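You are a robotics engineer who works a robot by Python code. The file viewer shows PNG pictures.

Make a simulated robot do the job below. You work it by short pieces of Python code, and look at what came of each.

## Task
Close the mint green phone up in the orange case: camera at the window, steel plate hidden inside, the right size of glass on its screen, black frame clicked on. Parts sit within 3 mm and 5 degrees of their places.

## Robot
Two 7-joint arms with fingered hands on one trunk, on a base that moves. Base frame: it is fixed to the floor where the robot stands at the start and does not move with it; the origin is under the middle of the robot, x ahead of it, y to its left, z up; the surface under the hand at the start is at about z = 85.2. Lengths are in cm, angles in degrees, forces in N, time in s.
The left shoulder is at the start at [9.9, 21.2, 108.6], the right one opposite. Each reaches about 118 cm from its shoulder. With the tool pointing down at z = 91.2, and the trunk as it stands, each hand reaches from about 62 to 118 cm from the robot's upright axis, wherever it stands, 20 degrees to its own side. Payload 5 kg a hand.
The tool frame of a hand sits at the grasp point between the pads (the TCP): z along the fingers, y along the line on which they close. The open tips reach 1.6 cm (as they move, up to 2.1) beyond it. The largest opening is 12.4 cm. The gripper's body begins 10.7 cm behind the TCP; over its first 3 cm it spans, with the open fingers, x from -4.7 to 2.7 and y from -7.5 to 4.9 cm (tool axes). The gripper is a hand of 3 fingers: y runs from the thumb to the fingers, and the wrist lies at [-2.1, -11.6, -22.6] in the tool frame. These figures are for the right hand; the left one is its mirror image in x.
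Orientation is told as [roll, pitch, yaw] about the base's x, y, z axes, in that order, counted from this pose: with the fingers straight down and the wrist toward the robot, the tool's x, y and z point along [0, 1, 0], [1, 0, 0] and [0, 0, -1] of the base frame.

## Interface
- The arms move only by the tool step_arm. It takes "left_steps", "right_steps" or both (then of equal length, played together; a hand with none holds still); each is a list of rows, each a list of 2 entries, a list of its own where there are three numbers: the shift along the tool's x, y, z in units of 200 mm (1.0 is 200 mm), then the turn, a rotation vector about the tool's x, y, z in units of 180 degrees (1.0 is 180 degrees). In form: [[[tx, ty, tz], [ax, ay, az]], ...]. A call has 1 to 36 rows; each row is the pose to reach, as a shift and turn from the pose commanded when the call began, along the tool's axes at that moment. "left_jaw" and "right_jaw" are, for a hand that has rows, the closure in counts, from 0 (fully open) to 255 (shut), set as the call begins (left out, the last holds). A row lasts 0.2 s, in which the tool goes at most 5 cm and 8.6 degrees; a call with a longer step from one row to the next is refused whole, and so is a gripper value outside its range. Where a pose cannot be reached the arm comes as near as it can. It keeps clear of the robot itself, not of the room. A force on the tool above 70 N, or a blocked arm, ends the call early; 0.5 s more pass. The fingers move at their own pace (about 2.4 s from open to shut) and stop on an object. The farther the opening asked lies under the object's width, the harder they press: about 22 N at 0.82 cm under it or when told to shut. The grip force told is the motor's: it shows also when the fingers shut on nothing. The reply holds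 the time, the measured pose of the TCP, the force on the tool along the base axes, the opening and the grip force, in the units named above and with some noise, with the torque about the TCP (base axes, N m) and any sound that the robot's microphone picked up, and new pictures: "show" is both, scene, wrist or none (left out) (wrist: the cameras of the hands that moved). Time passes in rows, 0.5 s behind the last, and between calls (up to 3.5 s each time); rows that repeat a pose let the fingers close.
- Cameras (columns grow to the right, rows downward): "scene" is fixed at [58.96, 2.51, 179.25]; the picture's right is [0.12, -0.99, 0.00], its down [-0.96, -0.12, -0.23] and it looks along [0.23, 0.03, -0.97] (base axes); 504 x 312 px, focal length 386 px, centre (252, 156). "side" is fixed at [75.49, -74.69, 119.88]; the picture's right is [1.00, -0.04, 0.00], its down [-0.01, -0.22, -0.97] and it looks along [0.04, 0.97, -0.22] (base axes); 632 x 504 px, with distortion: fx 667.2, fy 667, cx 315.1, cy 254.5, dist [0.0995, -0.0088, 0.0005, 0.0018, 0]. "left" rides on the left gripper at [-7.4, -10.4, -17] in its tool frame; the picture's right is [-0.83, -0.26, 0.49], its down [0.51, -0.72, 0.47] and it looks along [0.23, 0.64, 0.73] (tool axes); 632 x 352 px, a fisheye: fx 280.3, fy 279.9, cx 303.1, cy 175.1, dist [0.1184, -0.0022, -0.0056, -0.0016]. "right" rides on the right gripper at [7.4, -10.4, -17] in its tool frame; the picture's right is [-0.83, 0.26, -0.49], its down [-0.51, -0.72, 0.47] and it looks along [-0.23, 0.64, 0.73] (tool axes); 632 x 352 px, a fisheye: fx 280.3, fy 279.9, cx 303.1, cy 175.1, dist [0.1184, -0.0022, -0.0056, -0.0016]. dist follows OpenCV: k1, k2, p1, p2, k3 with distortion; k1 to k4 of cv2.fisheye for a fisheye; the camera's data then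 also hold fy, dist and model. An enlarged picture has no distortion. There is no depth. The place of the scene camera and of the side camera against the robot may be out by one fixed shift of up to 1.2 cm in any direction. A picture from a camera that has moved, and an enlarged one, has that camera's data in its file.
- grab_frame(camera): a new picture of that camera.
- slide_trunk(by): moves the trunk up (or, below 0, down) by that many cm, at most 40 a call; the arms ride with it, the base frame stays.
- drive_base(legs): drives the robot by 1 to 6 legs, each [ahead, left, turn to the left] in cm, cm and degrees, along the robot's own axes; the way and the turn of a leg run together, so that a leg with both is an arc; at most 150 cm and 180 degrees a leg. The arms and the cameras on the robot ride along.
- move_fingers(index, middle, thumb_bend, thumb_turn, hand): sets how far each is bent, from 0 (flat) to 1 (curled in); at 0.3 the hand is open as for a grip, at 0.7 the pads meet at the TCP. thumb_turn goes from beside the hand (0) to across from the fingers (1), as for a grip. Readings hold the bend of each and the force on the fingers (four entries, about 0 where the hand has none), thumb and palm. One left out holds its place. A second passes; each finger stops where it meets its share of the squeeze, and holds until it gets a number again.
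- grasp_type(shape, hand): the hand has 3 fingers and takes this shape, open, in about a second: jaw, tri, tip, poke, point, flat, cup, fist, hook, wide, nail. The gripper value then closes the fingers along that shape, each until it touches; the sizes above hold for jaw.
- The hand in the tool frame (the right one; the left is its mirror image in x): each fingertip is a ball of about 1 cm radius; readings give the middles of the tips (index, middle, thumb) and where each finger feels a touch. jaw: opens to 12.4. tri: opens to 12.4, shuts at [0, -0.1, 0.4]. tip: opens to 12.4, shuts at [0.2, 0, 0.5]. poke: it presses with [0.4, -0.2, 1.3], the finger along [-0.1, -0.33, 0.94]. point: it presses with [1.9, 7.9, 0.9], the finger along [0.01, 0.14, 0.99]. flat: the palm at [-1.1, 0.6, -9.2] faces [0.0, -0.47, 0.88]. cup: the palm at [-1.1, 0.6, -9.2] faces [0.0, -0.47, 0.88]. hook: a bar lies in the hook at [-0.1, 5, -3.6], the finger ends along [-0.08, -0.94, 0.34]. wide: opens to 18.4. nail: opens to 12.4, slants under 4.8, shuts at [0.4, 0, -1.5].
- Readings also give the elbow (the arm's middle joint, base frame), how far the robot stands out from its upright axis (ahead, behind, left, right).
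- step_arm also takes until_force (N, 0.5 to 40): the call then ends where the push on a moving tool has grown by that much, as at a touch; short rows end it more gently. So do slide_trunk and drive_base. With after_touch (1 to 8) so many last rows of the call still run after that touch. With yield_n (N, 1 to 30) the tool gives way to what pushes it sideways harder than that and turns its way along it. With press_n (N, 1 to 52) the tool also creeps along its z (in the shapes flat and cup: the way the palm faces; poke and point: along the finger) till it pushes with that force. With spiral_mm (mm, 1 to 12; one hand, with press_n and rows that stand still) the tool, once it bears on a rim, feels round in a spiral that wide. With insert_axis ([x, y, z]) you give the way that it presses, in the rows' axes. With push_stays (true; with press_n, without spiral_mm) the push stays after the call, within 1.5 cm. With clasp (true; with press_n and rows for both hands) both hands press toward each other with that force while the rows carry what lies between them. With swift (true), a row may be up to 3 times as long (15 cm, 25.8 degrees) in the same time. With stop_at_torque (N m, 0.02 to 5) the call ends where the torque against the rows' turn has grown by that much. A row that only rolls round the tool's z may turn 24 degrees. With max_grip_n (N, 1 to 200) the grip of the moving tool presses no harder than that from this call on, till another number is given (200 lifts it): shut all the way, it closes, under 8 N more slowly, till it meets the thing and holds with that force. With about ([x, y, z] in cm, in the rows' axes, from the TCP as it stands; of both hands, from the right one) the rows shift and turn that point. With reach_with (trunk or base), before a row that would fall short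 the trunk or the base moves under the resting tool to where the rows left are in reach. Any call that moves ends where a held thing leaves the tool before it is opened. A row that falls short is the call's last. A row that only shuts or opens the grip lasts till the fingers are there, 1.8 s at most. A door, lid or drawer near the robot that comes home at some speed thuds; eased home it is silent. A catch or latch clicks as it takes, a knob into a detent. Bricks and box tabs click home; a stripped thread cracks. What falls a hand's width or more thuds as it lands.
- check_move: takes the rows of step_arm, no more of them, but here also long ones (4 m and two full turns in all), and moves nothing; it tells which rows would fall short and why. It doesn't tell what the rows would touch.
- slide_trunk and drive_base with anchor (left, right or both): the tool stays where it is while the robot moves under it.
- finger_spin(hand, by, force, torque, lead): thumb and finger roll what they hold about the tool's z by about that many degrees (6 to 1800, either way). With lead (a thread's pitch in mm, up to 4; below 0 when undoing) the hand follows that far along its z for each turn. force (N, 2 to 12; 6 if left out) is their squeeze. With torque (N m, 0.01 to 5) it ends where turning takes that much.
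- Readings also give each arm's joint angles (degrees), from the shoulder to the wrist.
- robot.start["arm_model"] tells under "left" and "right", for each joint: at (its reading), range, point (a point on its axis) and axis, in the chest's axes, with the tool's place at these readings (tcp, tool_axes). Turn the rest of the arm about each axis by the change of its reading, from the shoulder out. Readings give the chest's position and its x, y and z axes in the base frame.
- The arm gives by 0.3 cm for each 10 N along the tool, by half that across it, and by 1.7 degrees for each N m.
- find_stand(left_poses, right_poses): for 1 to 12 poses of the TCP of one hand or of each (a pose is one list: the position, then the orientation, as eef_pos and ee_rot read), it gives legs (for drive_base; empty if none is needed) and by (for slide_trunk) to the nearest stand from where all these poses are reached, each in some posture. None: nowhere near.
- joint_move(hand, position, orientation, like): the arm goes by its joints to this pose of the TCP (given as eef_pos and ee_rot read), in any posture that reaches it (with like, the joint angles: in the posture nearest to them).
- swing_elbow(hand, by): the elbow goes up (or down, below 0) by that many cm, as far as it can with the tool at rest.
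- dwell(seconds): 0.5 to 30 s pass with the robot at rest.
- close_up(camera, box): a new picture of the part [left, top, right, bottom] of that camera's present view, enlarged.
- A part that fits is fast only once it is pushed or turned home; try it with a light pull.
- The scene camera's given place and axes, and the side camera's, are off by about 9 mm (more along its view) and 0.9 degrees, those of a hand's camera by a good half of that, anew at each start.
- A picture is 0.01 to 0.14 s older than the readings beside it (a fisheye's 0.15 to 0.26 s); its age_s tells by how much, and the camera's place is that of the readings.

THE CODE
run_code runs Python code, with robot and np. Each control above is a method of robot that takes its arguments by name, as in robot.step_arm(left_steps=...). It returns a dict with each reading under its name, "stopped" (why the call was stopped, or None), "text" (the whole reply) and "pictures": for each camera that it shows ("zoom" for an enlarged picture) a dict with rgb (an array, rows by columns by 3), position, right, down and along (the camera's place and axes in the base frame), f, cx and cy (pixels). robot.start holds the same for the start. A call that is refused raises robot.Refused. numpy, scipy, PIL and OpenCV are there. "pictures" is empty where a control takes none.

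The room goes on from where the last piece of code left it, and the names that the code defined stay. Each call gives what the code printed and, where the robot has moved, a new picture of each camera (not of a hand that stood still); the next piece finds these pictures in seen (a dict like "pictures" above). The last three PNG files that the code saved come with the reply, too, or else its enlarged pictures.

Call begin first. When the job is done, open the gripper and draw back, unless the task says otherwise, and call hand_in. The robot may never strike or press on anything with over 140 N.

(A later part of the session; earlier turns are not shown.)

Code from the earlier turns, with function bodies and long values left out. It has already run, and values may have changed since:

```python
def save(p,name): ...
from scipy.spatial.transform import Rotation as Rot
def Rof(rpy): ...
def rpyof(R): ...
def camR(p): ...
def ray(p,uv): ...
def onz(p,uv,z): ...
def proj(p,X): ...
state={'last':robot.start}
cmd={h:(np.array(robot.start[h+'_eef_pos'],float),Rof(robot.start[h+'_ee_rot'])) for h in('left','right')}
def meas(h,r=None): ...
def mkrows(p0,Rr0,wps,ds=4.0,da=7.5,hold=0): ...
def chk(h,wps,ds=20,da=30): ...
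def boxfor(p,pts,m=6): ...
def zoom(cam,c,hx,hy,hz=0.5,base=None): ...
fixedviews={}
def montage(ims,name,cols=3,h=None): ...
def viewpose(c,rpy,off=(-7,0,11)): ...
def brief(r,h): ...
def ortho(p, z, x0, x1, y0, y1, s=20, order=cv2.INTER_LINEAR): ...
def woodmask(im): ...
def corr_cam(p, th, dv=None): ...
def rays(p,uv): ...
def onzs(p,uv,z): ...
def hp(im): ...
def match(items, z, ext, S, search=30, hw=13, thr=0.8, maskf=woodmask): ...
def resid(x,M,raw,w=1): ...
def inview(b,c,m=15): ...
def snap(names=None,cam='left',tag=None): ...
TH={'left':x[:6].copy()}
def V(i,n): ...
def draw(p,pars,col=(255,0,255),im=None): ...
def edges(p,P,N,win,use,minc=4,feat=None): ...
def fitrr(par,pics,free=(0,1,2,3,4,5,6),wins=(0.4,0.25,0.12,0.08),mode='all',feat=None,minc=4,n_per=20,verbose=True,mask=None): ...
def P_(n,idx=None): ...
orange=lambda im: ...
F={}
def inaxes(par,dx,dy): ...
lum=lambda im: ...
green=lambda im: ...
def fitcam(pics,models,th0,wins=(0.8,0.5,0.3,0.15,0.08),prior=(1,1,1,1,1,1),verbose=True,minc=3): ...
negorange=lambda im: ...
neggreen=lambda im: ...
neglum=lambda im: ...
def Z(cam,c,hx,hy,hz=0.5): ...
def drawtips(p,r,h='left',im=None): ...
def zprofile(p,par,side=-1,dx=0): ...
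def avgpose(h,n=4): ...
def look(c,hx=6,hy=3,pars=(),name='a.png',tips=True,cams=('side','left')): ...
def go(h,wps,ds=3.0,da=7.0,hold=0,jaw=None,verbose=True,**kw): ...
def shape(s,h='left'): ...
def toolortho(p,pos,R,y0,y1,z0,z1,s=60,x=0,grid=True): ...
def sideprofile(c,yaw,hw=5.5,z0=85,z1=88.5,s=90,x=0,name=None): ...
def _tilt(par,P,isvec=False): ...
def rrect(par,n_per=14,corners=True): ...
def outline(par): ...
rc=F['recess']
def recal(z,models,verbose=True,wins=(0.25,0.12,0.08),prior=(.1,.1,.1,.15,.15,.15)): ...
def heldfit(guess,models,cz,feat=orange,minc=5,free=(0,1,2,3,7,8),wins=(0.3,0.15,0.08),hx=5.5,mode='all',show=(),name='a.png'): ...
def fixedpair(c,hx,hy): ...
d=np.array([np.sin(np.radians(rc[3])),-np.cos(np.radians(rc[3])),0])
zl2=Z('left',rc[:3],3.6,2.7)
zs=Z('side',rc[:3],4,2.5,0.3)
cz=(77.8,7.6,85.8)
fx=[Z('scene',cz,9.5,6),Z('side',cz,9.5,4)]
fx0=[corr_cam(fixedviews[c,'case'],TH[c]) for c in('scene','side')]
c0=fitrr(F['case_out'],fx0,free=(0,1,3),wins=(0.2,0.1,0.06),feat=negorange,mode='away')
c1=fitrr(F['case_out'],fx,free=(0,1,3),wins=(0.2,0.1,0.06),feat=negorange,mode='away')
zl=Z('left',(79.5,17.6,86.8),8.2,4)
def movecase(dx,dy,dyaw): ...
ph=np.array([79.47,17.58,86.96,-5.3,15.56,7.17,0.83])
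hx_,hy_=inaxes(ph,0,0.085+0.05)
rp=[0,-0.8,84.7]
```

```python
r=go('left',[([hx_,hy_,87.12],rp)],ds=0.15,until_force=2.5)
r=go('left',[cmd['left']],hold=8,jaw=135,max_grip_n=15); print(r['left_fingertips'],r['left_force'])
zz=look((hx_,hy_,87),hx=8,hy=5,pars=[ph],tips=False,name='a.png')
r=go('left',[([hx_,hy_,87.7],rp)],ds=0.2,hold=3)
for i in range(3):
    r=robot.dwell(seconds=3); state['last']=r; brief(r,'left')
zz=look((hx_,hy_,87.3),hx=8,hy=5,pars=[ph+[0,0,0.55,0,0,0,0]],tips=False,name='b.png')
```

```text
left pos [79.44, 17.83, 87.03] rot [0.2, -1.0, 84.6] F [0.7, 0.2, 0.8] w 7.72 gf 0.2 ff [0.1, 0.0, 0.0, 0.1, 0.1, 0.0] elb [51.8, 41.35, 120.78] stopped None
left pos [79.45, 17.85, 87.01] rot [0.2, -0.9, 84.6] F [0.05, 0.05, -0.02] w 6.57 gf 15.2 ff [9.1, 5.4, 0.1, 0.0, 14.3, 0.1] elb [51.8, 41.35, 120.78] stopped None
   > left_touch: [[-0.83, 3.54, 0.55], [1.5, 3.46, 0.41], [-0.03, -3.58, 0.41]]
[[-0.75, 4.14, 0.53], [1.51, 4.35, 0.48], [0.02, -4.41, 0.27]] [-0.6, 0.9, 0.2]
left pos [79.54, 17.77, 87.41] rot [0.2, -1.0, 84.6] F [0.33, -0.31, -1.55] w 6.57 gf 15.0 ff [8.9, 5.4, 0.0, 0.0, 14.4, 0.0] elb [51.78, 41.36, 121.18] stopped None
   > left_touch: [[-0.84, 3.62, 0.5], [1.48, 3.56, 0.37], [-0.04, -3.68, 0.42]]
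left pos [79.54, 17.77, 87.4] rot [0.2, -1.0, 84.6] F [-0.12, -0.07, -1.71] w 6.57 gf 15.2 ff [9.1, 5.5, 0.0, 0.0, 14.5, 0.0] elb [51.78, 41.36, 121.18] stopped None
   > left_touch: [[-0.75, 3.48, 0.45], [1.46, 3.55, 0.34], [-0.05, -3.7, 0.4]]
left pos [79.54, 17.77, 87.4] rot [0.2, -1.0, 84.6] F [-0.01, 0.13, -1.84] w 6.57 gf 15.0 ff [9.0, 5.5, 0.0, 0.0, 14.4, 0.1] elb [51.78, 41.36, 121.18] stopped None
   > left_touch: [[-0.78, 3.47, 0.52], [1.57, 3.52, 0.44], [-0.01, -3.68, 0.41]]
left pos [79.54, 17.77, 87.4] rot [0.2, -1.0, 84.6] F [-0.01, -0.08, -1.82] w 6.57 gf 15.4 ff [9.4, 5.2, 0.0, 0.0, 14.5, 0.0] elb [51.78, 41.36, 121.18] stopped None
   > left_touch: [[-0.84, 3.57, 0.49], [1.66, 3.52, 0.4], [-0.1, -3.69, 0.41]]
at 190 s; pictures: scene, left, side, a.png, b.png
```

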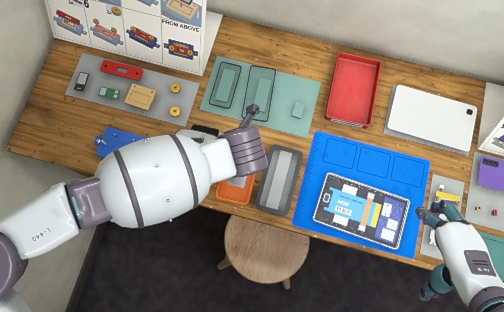

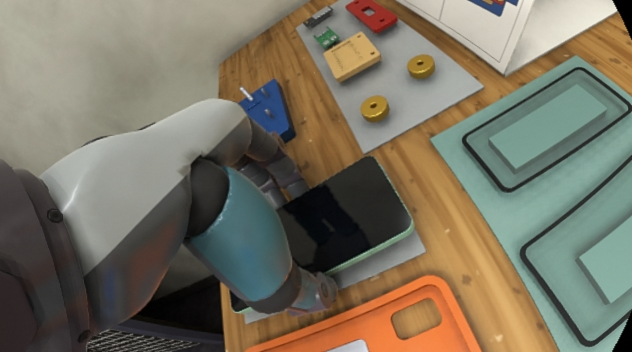

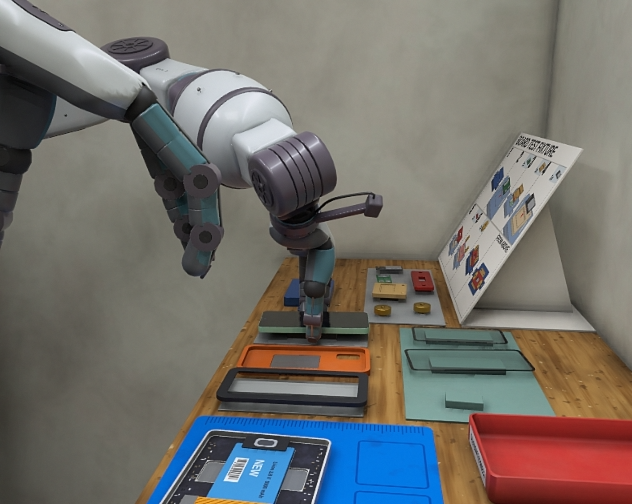

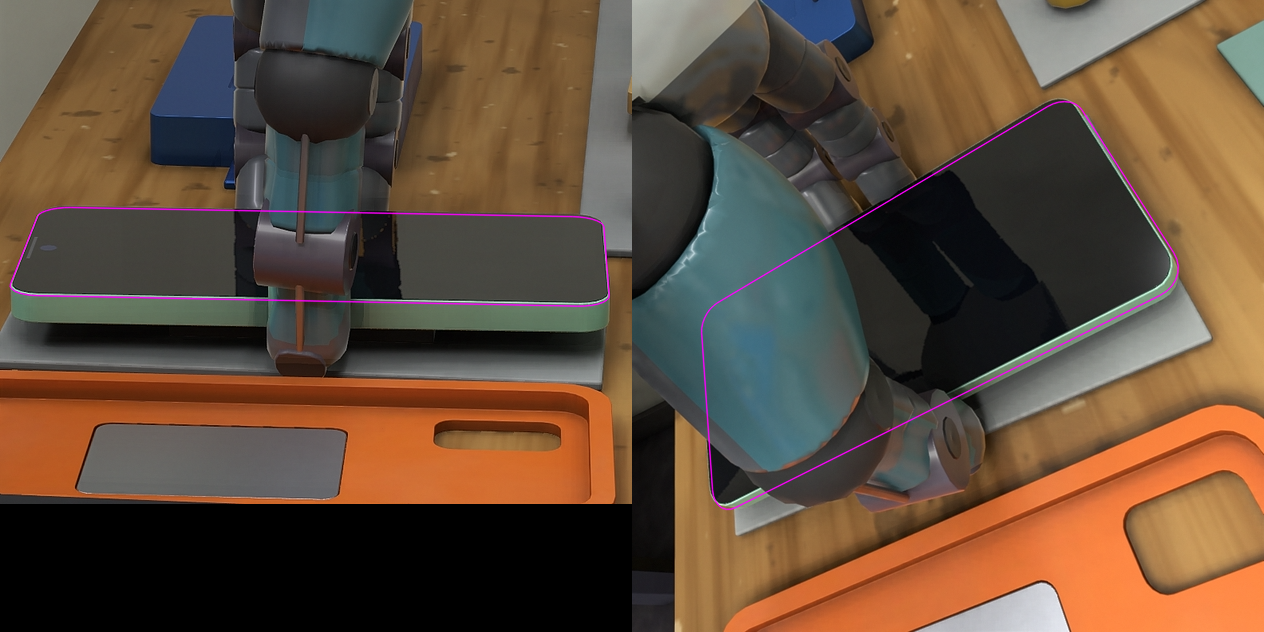

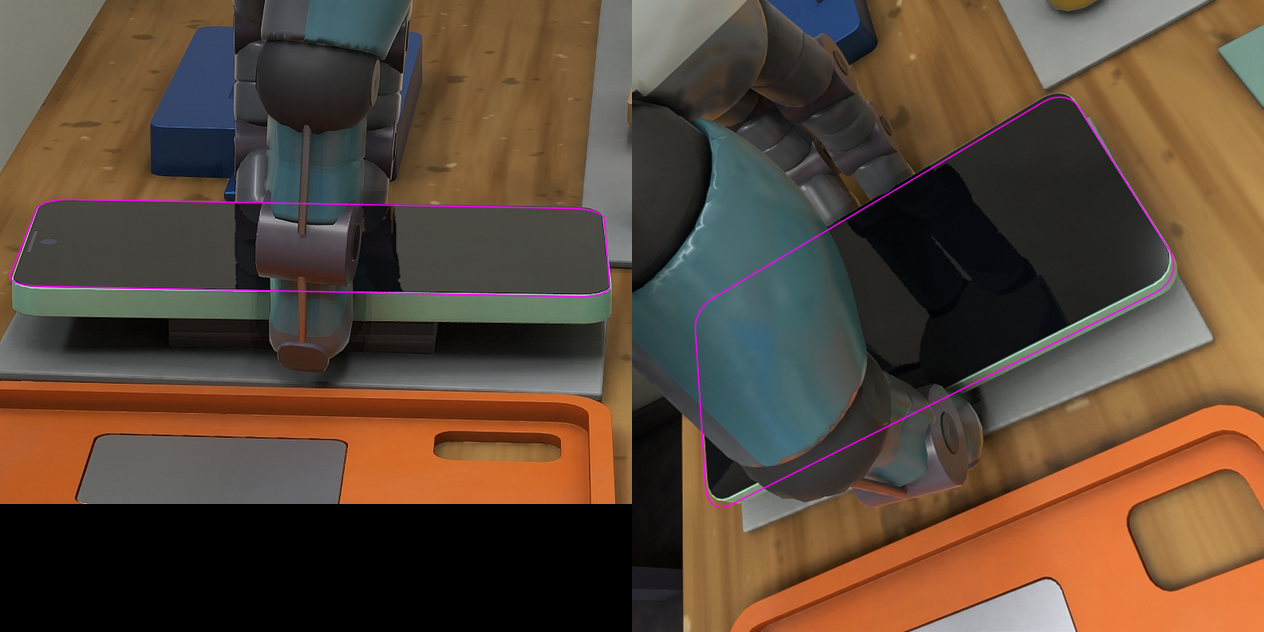

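```python
r=go('left',[([hx_,hy_,92],rp)],ds=0.6)
print(chk('left',[([80,13,93],[0,-0.8,0]),([80,11,93],[0,-0.8,-96])])['text'].split('\n')[0])
r=go('left',[([80,13,93],[0,-0.8,-5])],da=3.5)
r=go('left',[([80,11,93],[0,-0.8,-96])],da=3.5,hold=2)
zz=look((80,11,93),hx=8,hy=5,tips=False,name='a.png')
```

```text
left pos [79.41, 17.65, 91.89] rot [0.2, -1.0, 84.6] F [-0.1, -1.3, -1.1] w 6.57 gf 15.0 ff [9.3, 5.4, 0.1, 0.0, 14.7, 0.0] elb [51.26, 41.21, 123.3] stopped None
   > left_touch: [[-0.81, 3.54, 0.51], [1.56, 3.53, 0.39], [-0.06, -3.73, 0.41]]
left hand would fall short: row 7 (row 7: joint 3, 7 at its end (1 is at the shoulder); short by 0.3 cm and 124.0 degrees; another posture of the arm reaches the last pose; with reach_with the robot looks for a place from which the rows are in reach)
left pos [80.01, 13.02, 92.92] rot [-0.1, -0.8, -4.8] F [0.4, -0.5, -2.0] w 6.56 gf 15.2 ff [8.9, 5.3, 0.0, 0.0, 14.2, 0.0] elb [43.45, 52.36, 122.02] stopped None
   > left_touch: [[-0.84, 3.48, 0.53], [1.58, 3.52, 0.54], [-0.07, -3.66, 0.31]]
left pos [80.0, 11.06, 92.84] rot [-0.1, -1.1, -96.1] F [-0.16, 0.09, -1.61] w 6.54 gf 15.3 ff [9.0, 5.3, 0.1, 0.0, 14.4, 0.0] elb [48.45, 49.56, 112.9] stopped None
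   > left_touch: [[-0.76, 3.55, 0.47], [1.56, 3.5, 0.46], [0.03, -3.55, 0.4]]
at 204 s; pictures: scene, left, side, a.png
```

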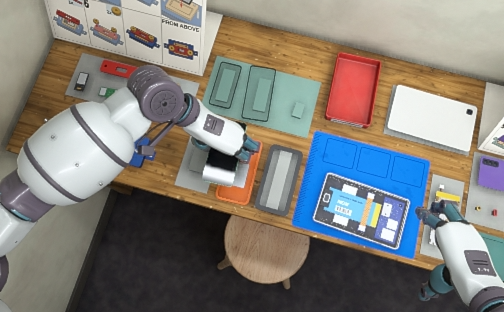

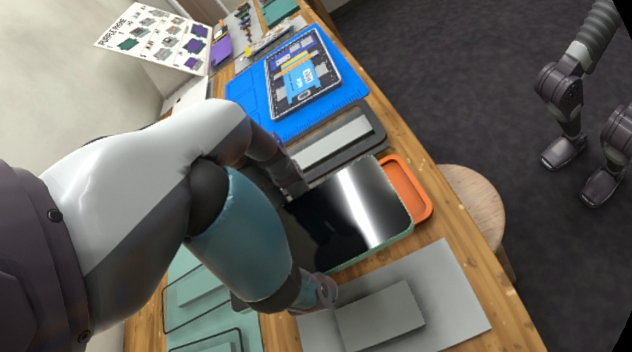

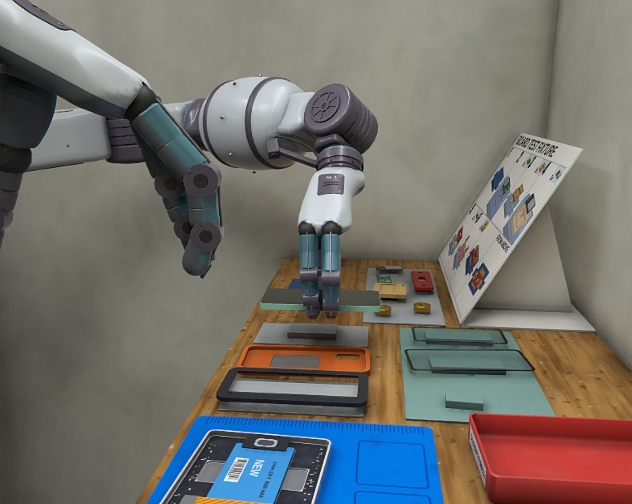

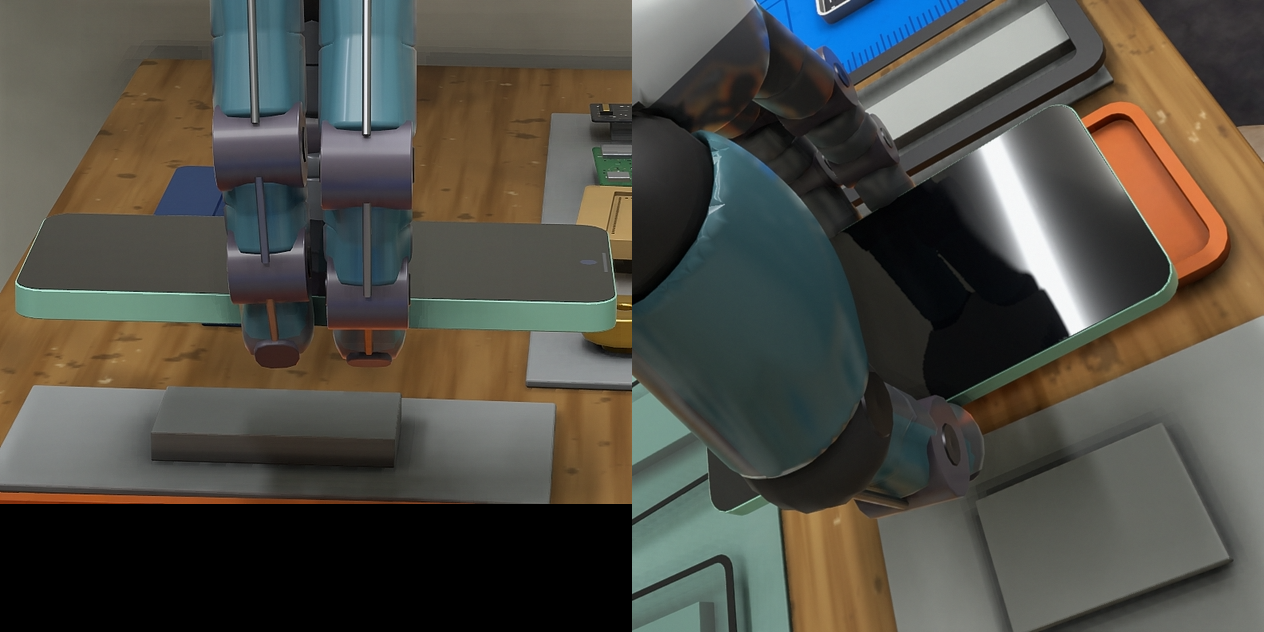

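```python
t=chk('left',[([79,9,99],[0,-0.8,-96]),([79,9,99],[0,-30,-96])])['text'].split('\n')[0]; print(t)
if t.startswith('every'):
    r=go('left',[([79,9,99],[0,-0.8,-96])],ds=1)
    r=go('left',[([79,9,99],[0,-30,-96])],da=3,hold=2)
    z=Z('side',(79,9,99),8.5,3,2.5); save(z,'a.png')
```

```text
every row is in reach
left pos [78.93, 8.92, 98.89] rot [0.0, -0.8, -95.9] F [0.4, -1.1, -0.9] w 6.54 gf 15.4 ff [9.1, 5.4, 0.0, 0.1, 14.4, 0.0] elb [48.94, 49.0, 115.65] stopped None
   > left_touch: [[-0.78, 3.52, 0.52], [1.6, 3.46, 0.53], [0.12, -3.68, 0.44]]
left pos [79.06, 8.99, 98.8] rot [0.0, -29.9, -95.9] F [-0.21, 0.13, -1.97] w 6.54 gf 14.8 ff [8.6, 5.5, 0.0, 0.0, 15.0, 0.1] elb [45.84, 52.69, 106.62] stopped None
   > left_touch: [[-0.91, 3.55, 0.55], [1.67, 3.61, 0.53], [0.02, -3.62, 0.31]]
at 208 s; pictures: scene, left, side, a.png
```

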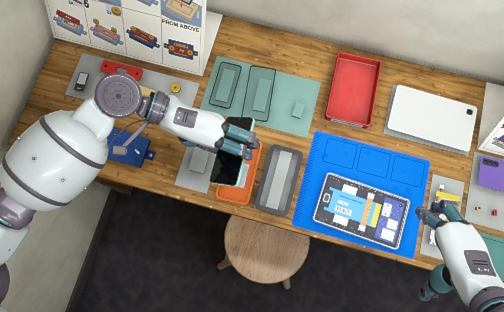

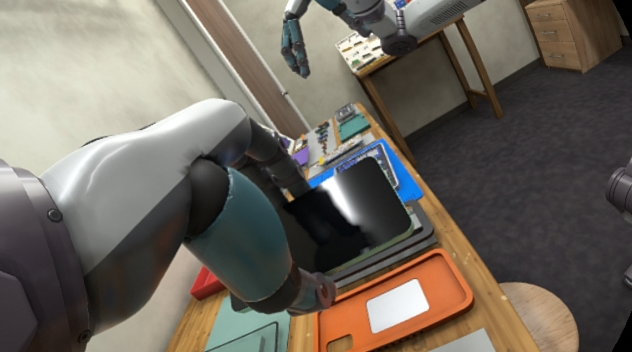

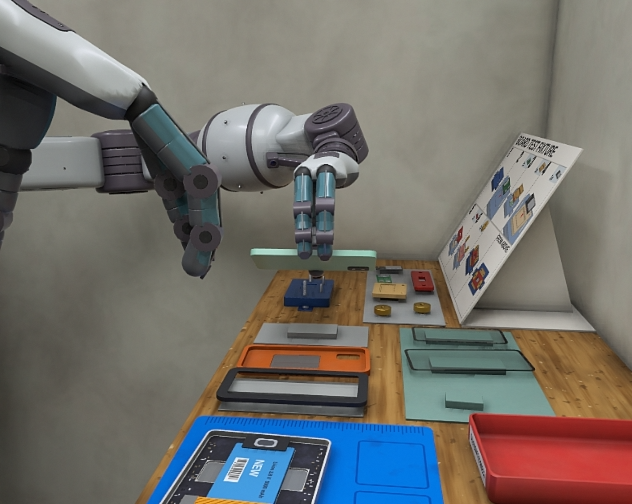

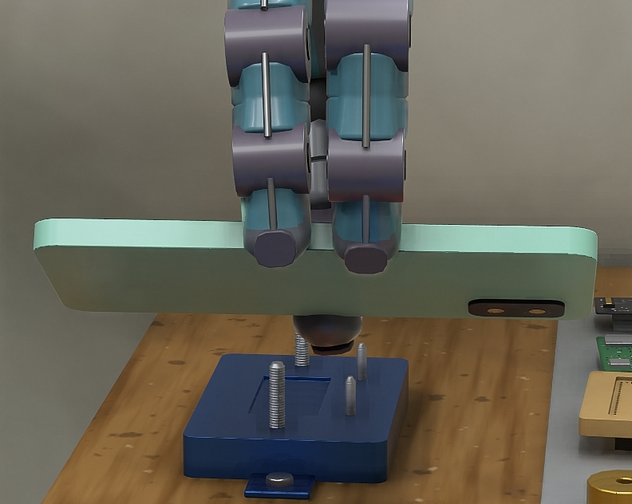

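```python
def Rpar(par):
    t=par[7:9] if len(par)>=9 else (0,0)
    return Rot.from_euler('z',par[3],degrees=True).as_matrix()@Rot.from_euler('xy',t,degrees=True).as_matrix()
ci=F['case_in']; cy_=ci[3]
r=go('left',[([79,9,99],[0,-0.8,-96])],da=3)
Rt=Rpar([0,0,0,cy_,0,0,0,0,-5])@Rof([0,-0.8,-90])
tx,ty=inaxes(ci,0.1,-0.07)
r=go('left',[([tx,ty,91],Rt)],ds=1.2,da=2)
r=go('left',[([tx,ty,88.3],Rt)],ds=0.5,hold=3)
scr=np.array([tx,ty,88.2,cy_,15.48,7.08,0.77,0,-5])
zl=Z('left',(76,5,86.5),8.5,8); zs=Z('side',(tx,ty,87),8.6,3,1.5)
montage([draw(zs,[scr,F['case_out']]),draw(zl,[scr,F['case_out'],F['frame_out'],F['frame_in']])],'a.png',cols=2)
```

```text
left pos [79.13, 9.05, 98.76] rot [0.1, -0.8, -95.9] F [-0.5, -0.2, -3.0] w 6.53 gf 14.5 ff [9.3, 4.8, 0.0, 0.1, 14.2, 0.0] elb [48.49, 48.66, 115.06] stopped None
   > left_touch: [[-0.86, 3.62, 0.55], [1.6, 3.5, 0.52], [0.04, -3.68, 0.43]]
left pos [78.0, 7.62, 90.78] rot [5.1, -0.9, -95.8] F [0.5, -0.2, -0.7] w 6.53 gf 15.1 ff [9.4, 4.8, 0.0, 0.1, 14.1, 0.1] elb [47.88, 50.53, 111.12] stopped None
   > left_touch: [[-0.72, 3.53, 0.49], [1.65, 3.57, 0.49], [-0.02, -3.54, 0.39]]
left pos [77.94, 7.53, 88.07] rot [5.1, -0.9, -95.8] F [0.1, -0.12, -1.8] w 6.51 gf 15.5 ff [9.4, 4.7, 0.0, 0.0, 14.0, 0.0] elb [47.7, 50.84, 110.28] stopped None
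   > left_touch: [[-0.83, 3.62, 0.52], [1.51, 3.62, 0.47], [-0.05, -3.62, 0.42]]
at 214 s; pictures: scene, left, side, a.png
```

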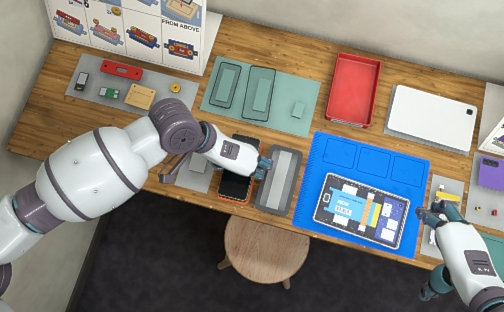

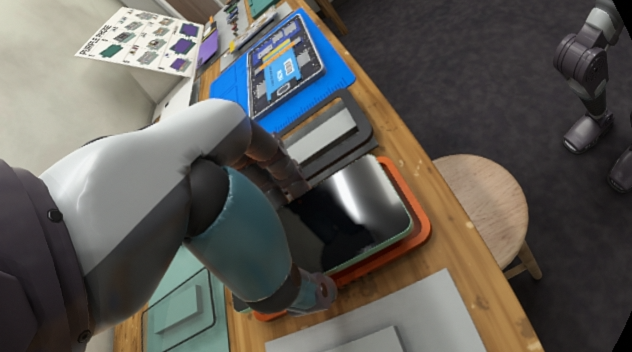

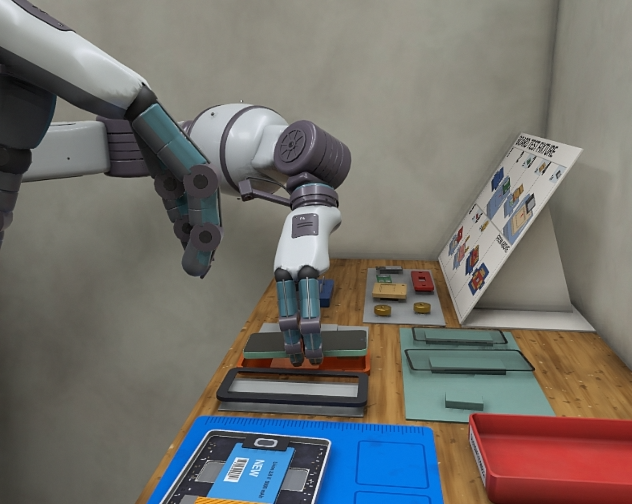

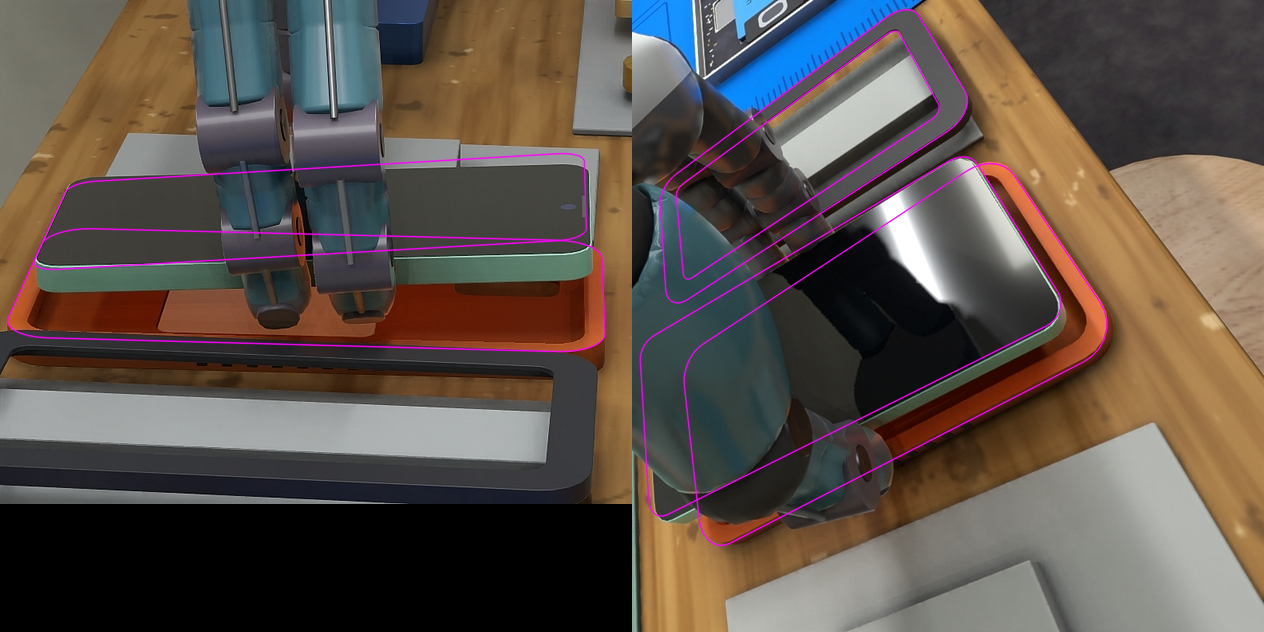

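```python
def phonefit(guess,name='a.png',wins=(0.35,0.2,0.1,0.06),usecams=('side','scene','left')):
    models=[(F['case_out'],'away',negorange),(F['case_out'],'facing',neglum),(F['frame_out'],'away',lum),(F['frame_in'],'facing',neglum)]
    zs=Z('side',(77.9,7.5,86.6),8.6,3,1.2); zc=Z('scene',(77.9,7.5,86.6),8.8,5,0.5)
    zl=recal(Z('left',(76,5,86.5),8.5,8),models)
    pics={'side':zs,'scene':zc,'left':zl}
    h=fitrr(guess,[pics[c] for c in usecams],free=(0,1,2,3,7,8),wins=wins,feat=lum,minc=8,n_per=30)
    h2=fitrr(h,[zs,zc],free=(0,1,2,3,7,8),wins=(0.1,0.06),feat=lum,minc=8,n_per=30)
    montage([draw(zs,[h]),draw(zc,[h,F['case_out']]),draw(zl,[h,F['case_out']])],name); return h
def rel(h,dz=0.8):
    # bottom corners of the phone in the case's axes
    R=Rpar(h); Rc=Rpar(F['case_in'][:7]); out=[]
    for sx in(-1,1):
        X=np.array(h[:3])+R@np.array([sx*7.78,0,-dz]); q=Rc.T@(X-F['case_in'][:3]); out.append(q)
    print('near end bottom',out[0],'far end bottom',out[1],'(cavity ends +-7.83, rim z 0, floor -0.56)'); return out
scr[2]=88.0; scr[8]=-3.8
scr=phonefit(scr); rel(scr)
```

```text
cam shift [-0.05  0.09 -0.07  0.04  0.06 -0.02]
[78.07, 7.61, 88.03, -6.19, 15.48, 7.08, 0.77, 0.35, -3.12] n 224 med res mm 0.081
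[78.06, 7.56, 88.05, -6.11, 15.48, 7.08, 0.77, 0.34, -3.09] n 172 med res mm 0.068
near end bottom [-7.52  0.11  1.03] far end bottom [8.02 0.05 1.87] (cavity ends +-7.83, rim z 0, floor -0.56)
at 214 s; pictures: a.png
```

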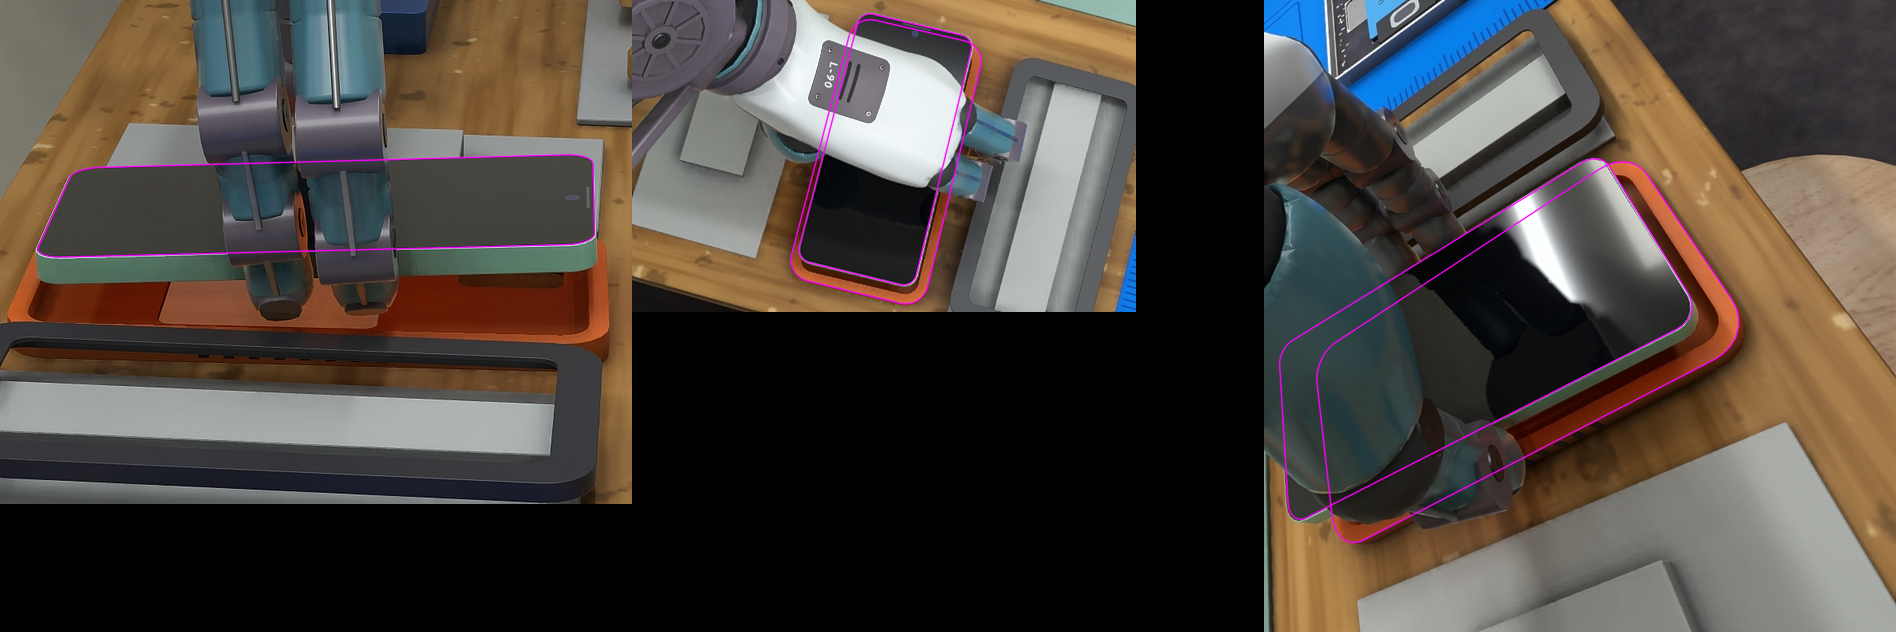

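```python
def objmove(h,Xt,Rt_,h_local=(0,0,0),hand='left'):
    # new tool pose so that the held object's point h_local comes to Xt and its axes to Rt_
    R=Rpar(h); X=np.array(h[:3])+R@np.array(h_local); D=Rt_@R.T; p0,R0_=cmd[hand]
    return Xt+D@(p0-X), D@R0_
def parfrom(h,Xt,Rt_,h_local):
    g=np.array(h,float); g[:3]=Xt-Rt_@np.array(h_local); e=Rot.from_matrix(Rt_).as_euler('xyz',degrees=True); g[3]=e[2]; g[7:9]=e[:2]; return g
Rc=Rpar(F['case_in'][:7]); Cc=F['case_in'][:3]
scr[1]=7.59; scr[3]=-6.15
Rg=Rpar([0,0,0,cy_,0,0,0,0,-6]); Xg=Cc+Rc@np.array([-7.60,0,0.2]); loc=(-7.78,0,-0.8)
p,R=objmove(scr,Xg,Rg,loc); print(p,rpyof(R))
r=go('left',[(p,R)],ds=0.15,da=0.8,hold=3)
scr=phonefit(parfrom(scr,Xg,Rg,loc),wins=(0.25,0.12,0.06)); rel(scr)
```

```text
[77.78  7.44 87.86] [  7.88  -1.15 -95.95]
left pos [77.84, 7.45, 87.67] rot [7.8, -1.1, -95.9] F [0.18, -0.03, -1.5] w 6.5 gf 14.8 ff [9.2, 4.9, 0.0, 0.1, 14.0, 0.1] elb [47.27, 51.15, 109.83] stopped None
   > left_touch: [[-0.88, 3.49, 0.48], [1.49, 3.46, 0.48], [-0.03, -3.65, 0.45]]
cam shift [ 0.04  0.05 -0.03 -0.03 -0.03 -0.03]
[77.89, 7.63, 87.56, -5.37, 15.48, 7.08, 0.77, -0.05, -5.77] n 178 med res mm 0.072
[77.88, 7.57, 87.58, -5.41, 15.48, 7.08, 0.77, -0.06, -5.77] n 137 med res mm 0.067
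near end bottom [-7.64 -0.    0.2 ] far end bottom [7.84 0.16 1.76] (cavity ends +-7.83, rim z 0, floor -0.56)
at 216 s; pictures: scene, left, side, a.png
```

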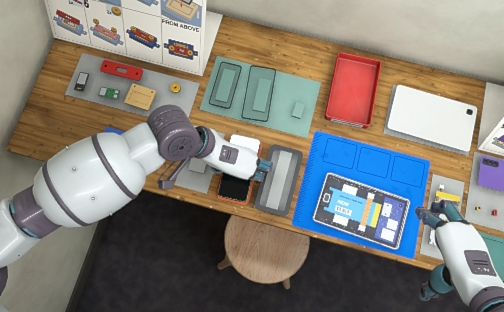

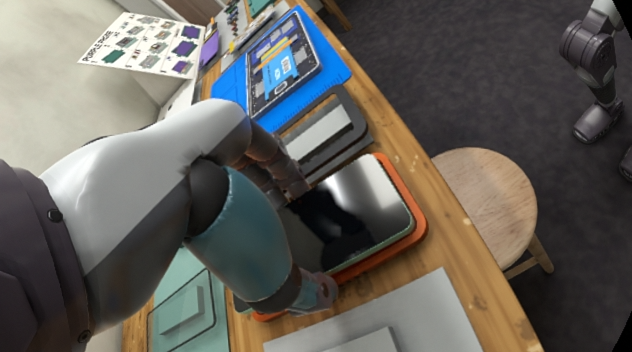

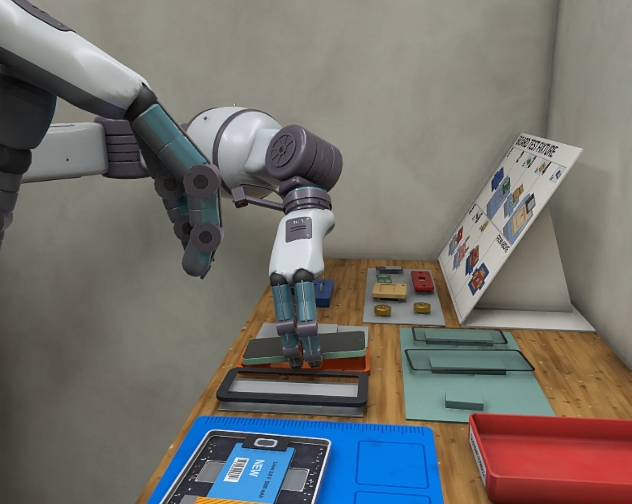

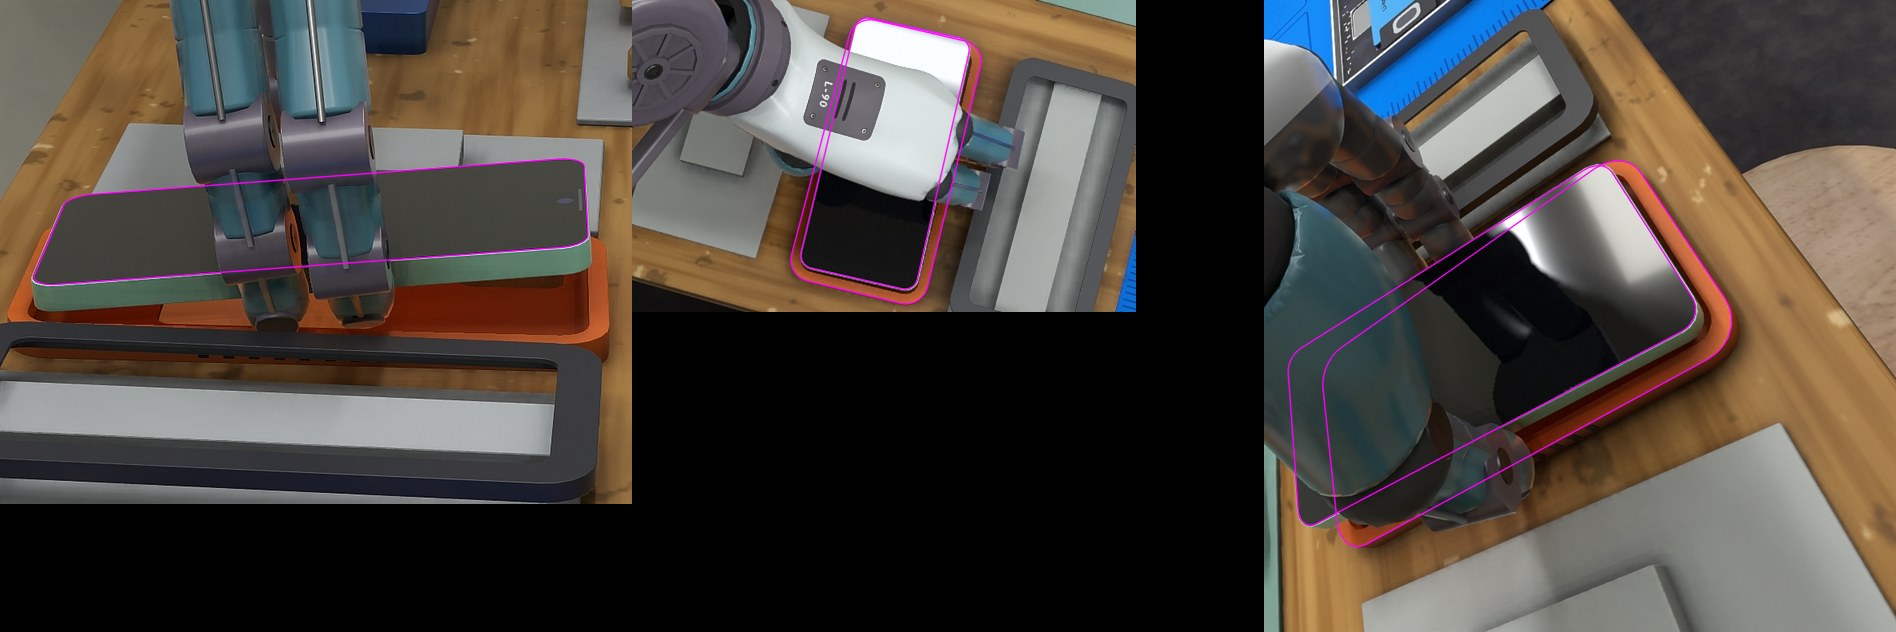

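```python
scr[1]=7.60
Xg=Cc+Rc@np.array([-7.62,0,0.12])
p,R=objmove(scr,Xg,Rg,loc); print(p,rpyof(R))
r=go('left',[(p,R)],ds=0.15,da=0.3,hold=3)
scr=phonefit(parfrom(scr,Xg,Rg,loc),wins=(0.25,0.12,0.06)); rel(scr)
```

```text
[77.78  7.4  87.81] [  8.12  -1.1  -96.55]
left pos [77.89, 7.5, 87.47] rot [8.2, -1.1, -96.4] F [0.23, 0.27, -1.78] w 6.5 gf 15.0 ff [9.1, 4.9, 0.0, 0.0, 14.0, 0.0] elb [47.27, 51.15, 109.83] stopped None
   > left_touch: [[-0.86, 3.5, 0.48], [1.52, 3.44, 0.47], [-0.04, -3.68, 0.4]]
cam shift [ 0.01  0.04 -0.13  0.   -0.08 -0.09]
[77.91, 7.62, 87.51, -5.89, 15.48, 7.08, 0.77, 0.04, -6.23] n 182 med res mm 0.077
[77.91, 7.58, 87.53, -5.92, 15.48, 7.08, 0.77, 0.03, -6.24] n 140 med res mm 0.075
near end bottom [-7.6   0.06  0.09] far end bottom [7.87 0.08 1.77] (cavity ends +-7.83, rim z 0, floor -0.56)
at 217 s; pictures: scene, side, a.png
```

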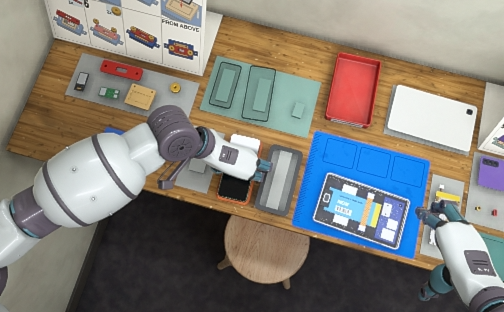

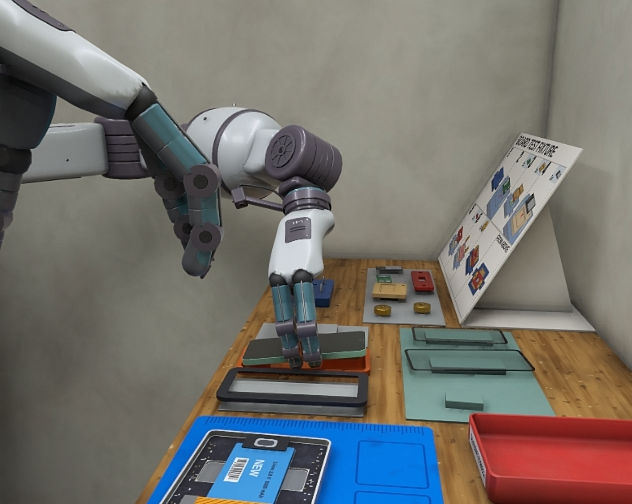

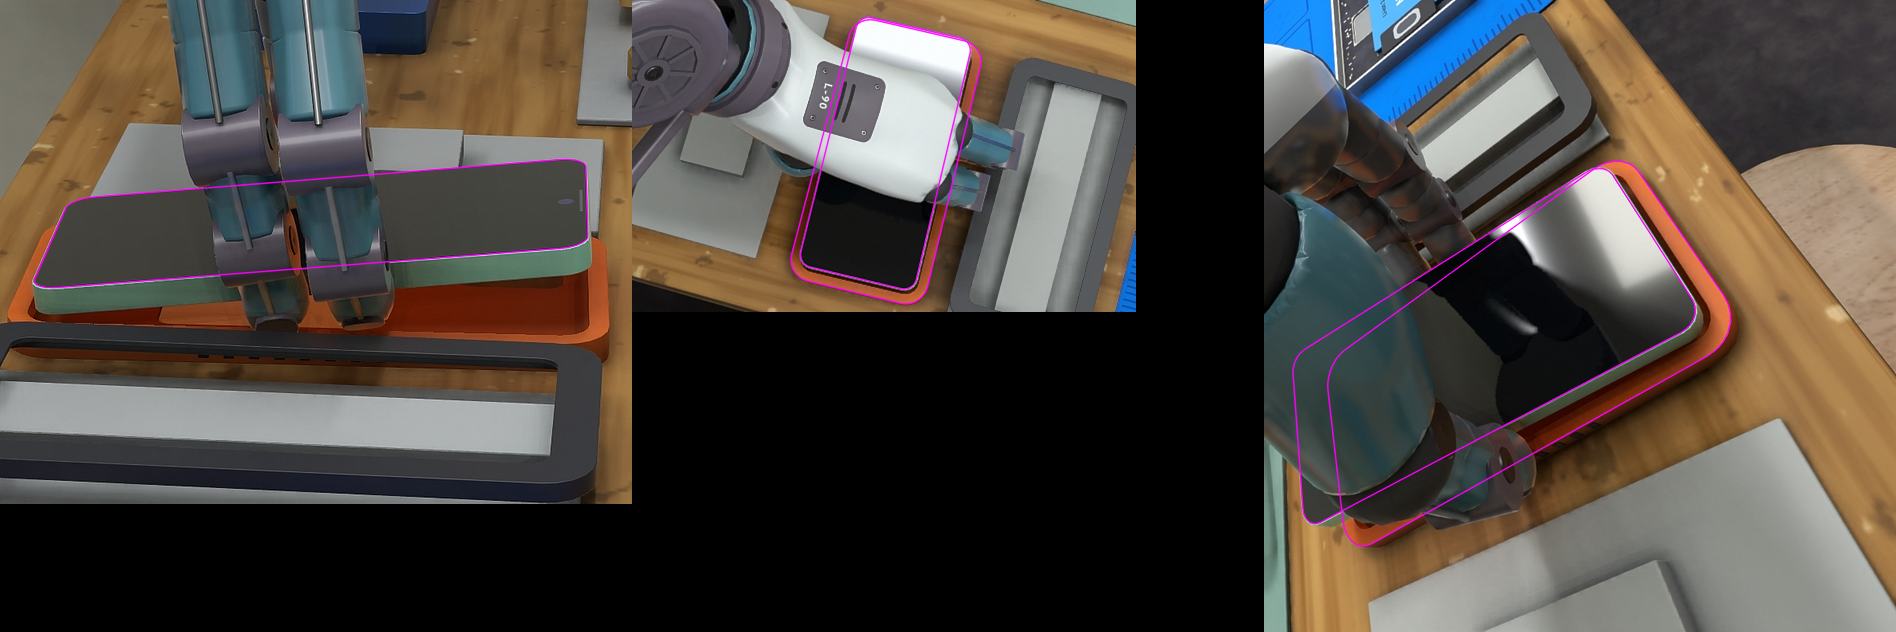

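```python
p,R=cmd['left']
r=go('left',[(p+Rc@np.array([0,-0.06,0]),R)],hold=1)
r=go('left',[(cmd['left'][0]+[0,0,-0.42],R)],ds=0.05,until_force=2)
r=robot.dwell(seconds=1); state['last']=r; brief(r,'left'); print(r['left_moment'])
scr[2]-=0.4
scr=phonefit(scr,wins=(0.35,0.2,0.12,0.06)); rel(scr)
```

```text
left pos [77.88, 7.44, 87.6] rot [8.2, -1.1, -96.4] F [0.1, -0.5, -1.6] w 6.5 gf 15.1 ff [9.2, 4.8, 0.0, 0.0, 14.1, 0.1] elb [47.27, 51.15, 109.83] stopped None
   > left_touch: [[-0.78, 3.53, 0.5], [1.54, 3.55, 0.52], [0.07, -3.74, 0.46]]
left pos [77.83, 7.44, 87.09] rot [8.2, -1.1, -96.5] F [-1.2, 0.6, -1.3] w 6.5 gf 14.9 ff [9.8, 4.9, 0.0, 0.1, 14.7, 0.0] elb [47.07, 51.24, 110.02] stopped None
   > left_touch: [[-0.8, 3.57, 0.53], [1.47, 3.46, 0.54], [0.04, -3.74, 0.39]]
left pos [77.83, 7.44, 87.1] rot [8.2, -1.1, -96.5] F [-0.25, 0.22, -0.53] w 6.5 gf 14.7 ff [9.9, 4.9, 0.1, 0.1, 14.8, 0.0] elb [47.07, 51.24, 110.02] stopped None
   > left_touch: [[-0.8, 3.56, 0.55], [1.46, 3.48, 0.53], [0.01, -3.66, 0.36]]
[0.0, 0.02, 0.0]
cam shift [ 0.07  0.16  0.07  0.   -0.   -0.07]
[77.92, 7.52, 87.16, -5.98, 15.48, 7.08, 0.77, 0.01, -5.65] n 176 med res mm 0.081
[77.91, 7.48, 87.18, -5.97, 15.48, 7.08, 0.77, 0.0, -5.65] n 135 med res mm 0.077
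near end bottom [-7.6  -0.04 -0.19] far end bottom [ 7.88 -0.04  1.35] (cavity ends +-7.83, rim z 0, floor -0.56)
at 221 s; pictures: scene, left, side, a.png
```

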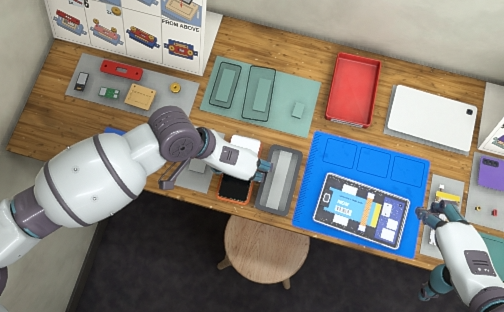

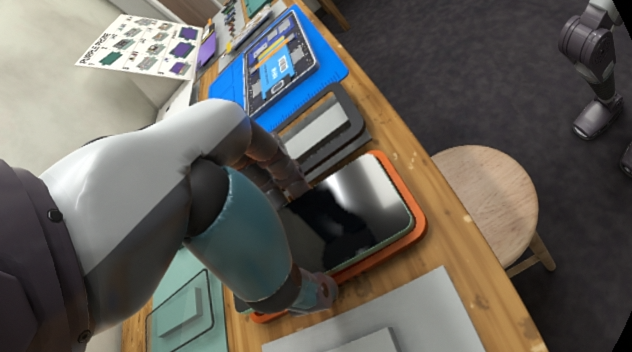

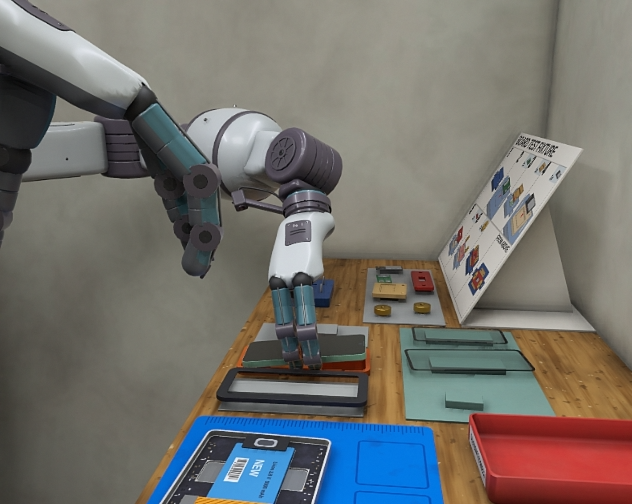

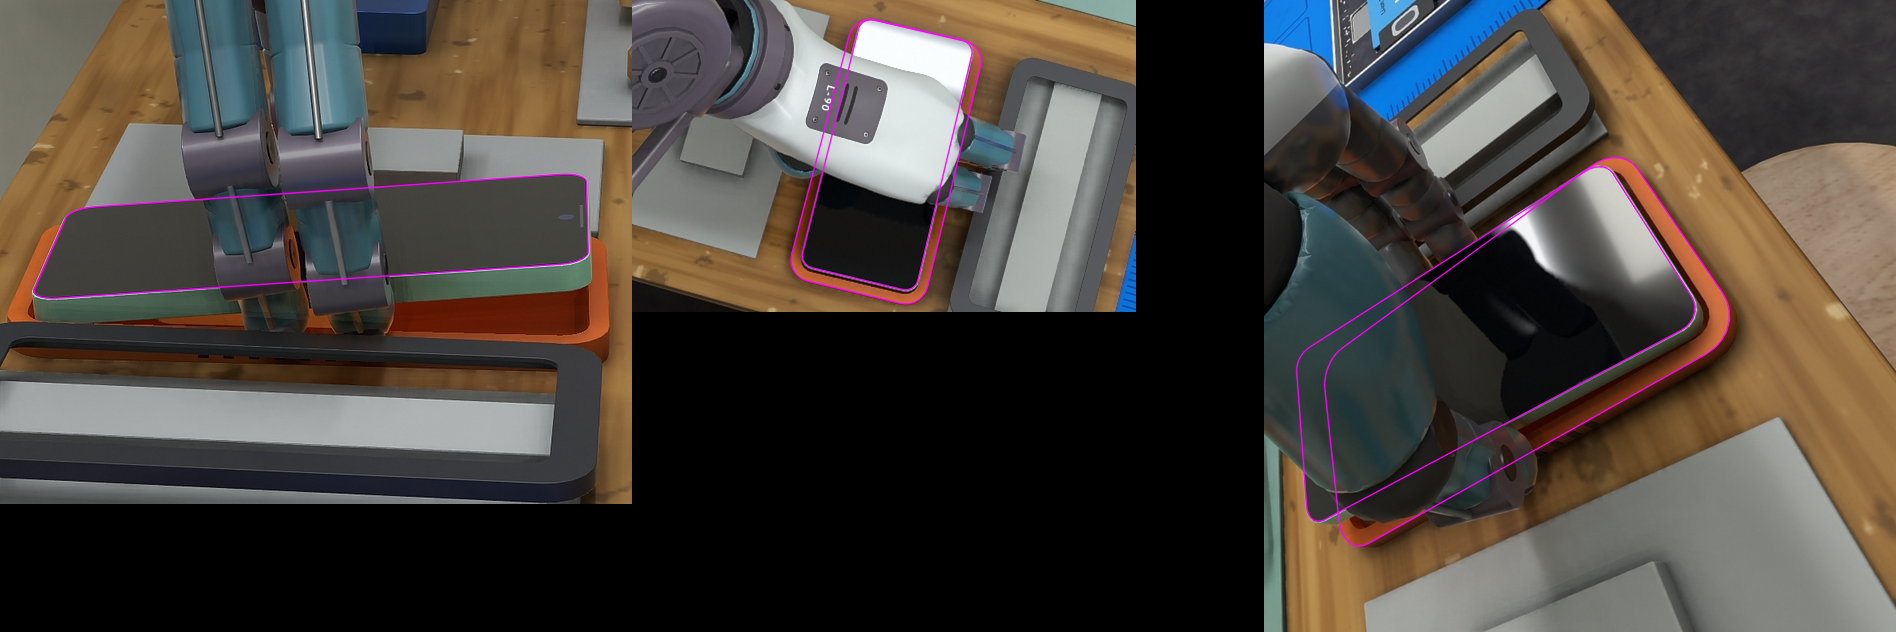

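```python
def feel(h='left',t=1.5):
    r=robot.dwell(seconds=t); state['last']=r; print('F',r.get(h+'_mean force',r[h+'_force']),'M',r[h+'_moment'],r[h+'_eef_pos'],r.get(h+'_touch')); return r
p,R=cmd['left']
r=go('left',[(p+Rc@np.array([-0.1,0.06,0]),R)],hold=1); feel()
scr=phonefit(scr,wins=(0.25,0.12,0.06)); rel(scr)
```

```text
left pos [77.67, 7.53, 87.16] rot [8.3, -1.1, -96.5] F [0.8, -0.4, -0.6] w 6.5 gf 14.6 ff [10.4, 5.7, 0.0, 0.0, 14.8, 0.1] elb [47.22, 51.59, 109.88] stopped None
   > left_touch: [[-0.77, 3.64, 0.66], [1.51, 3.61, 0.62], [-0.02, -3.74, 0.38]]
F [0.51, -0.98, 0.27] M [-0.04, -0.02, 0.02] [77.66, 7.54, 87.16] [[-0.8, 3.58, 0.61], [1.54, 3.61, 0.56], [0.03, -3.65, 0.37]]
cam shift [ 0.09  0.14  0.02 -0.04  0.07 -0.01]
[77.83, 7.57, 87.18, -6.13, 15.48, 7.08, 0.77, -0.16, -7.62] n 191 med res mm 0.073
[77.83, 7.54, 87.19, -6.1, 15.48, 7.08, 0.77, -0.17, -7.61] n 150 med res mm 0.072
near end bottom [-7.63  0.03 -0.43] far end bottom [ 7.79 -0.01  1.63] (cavity ends +-7.83, rim z 0, floor -0.56)
at 223 s; pictures: scene, side, a.png
```

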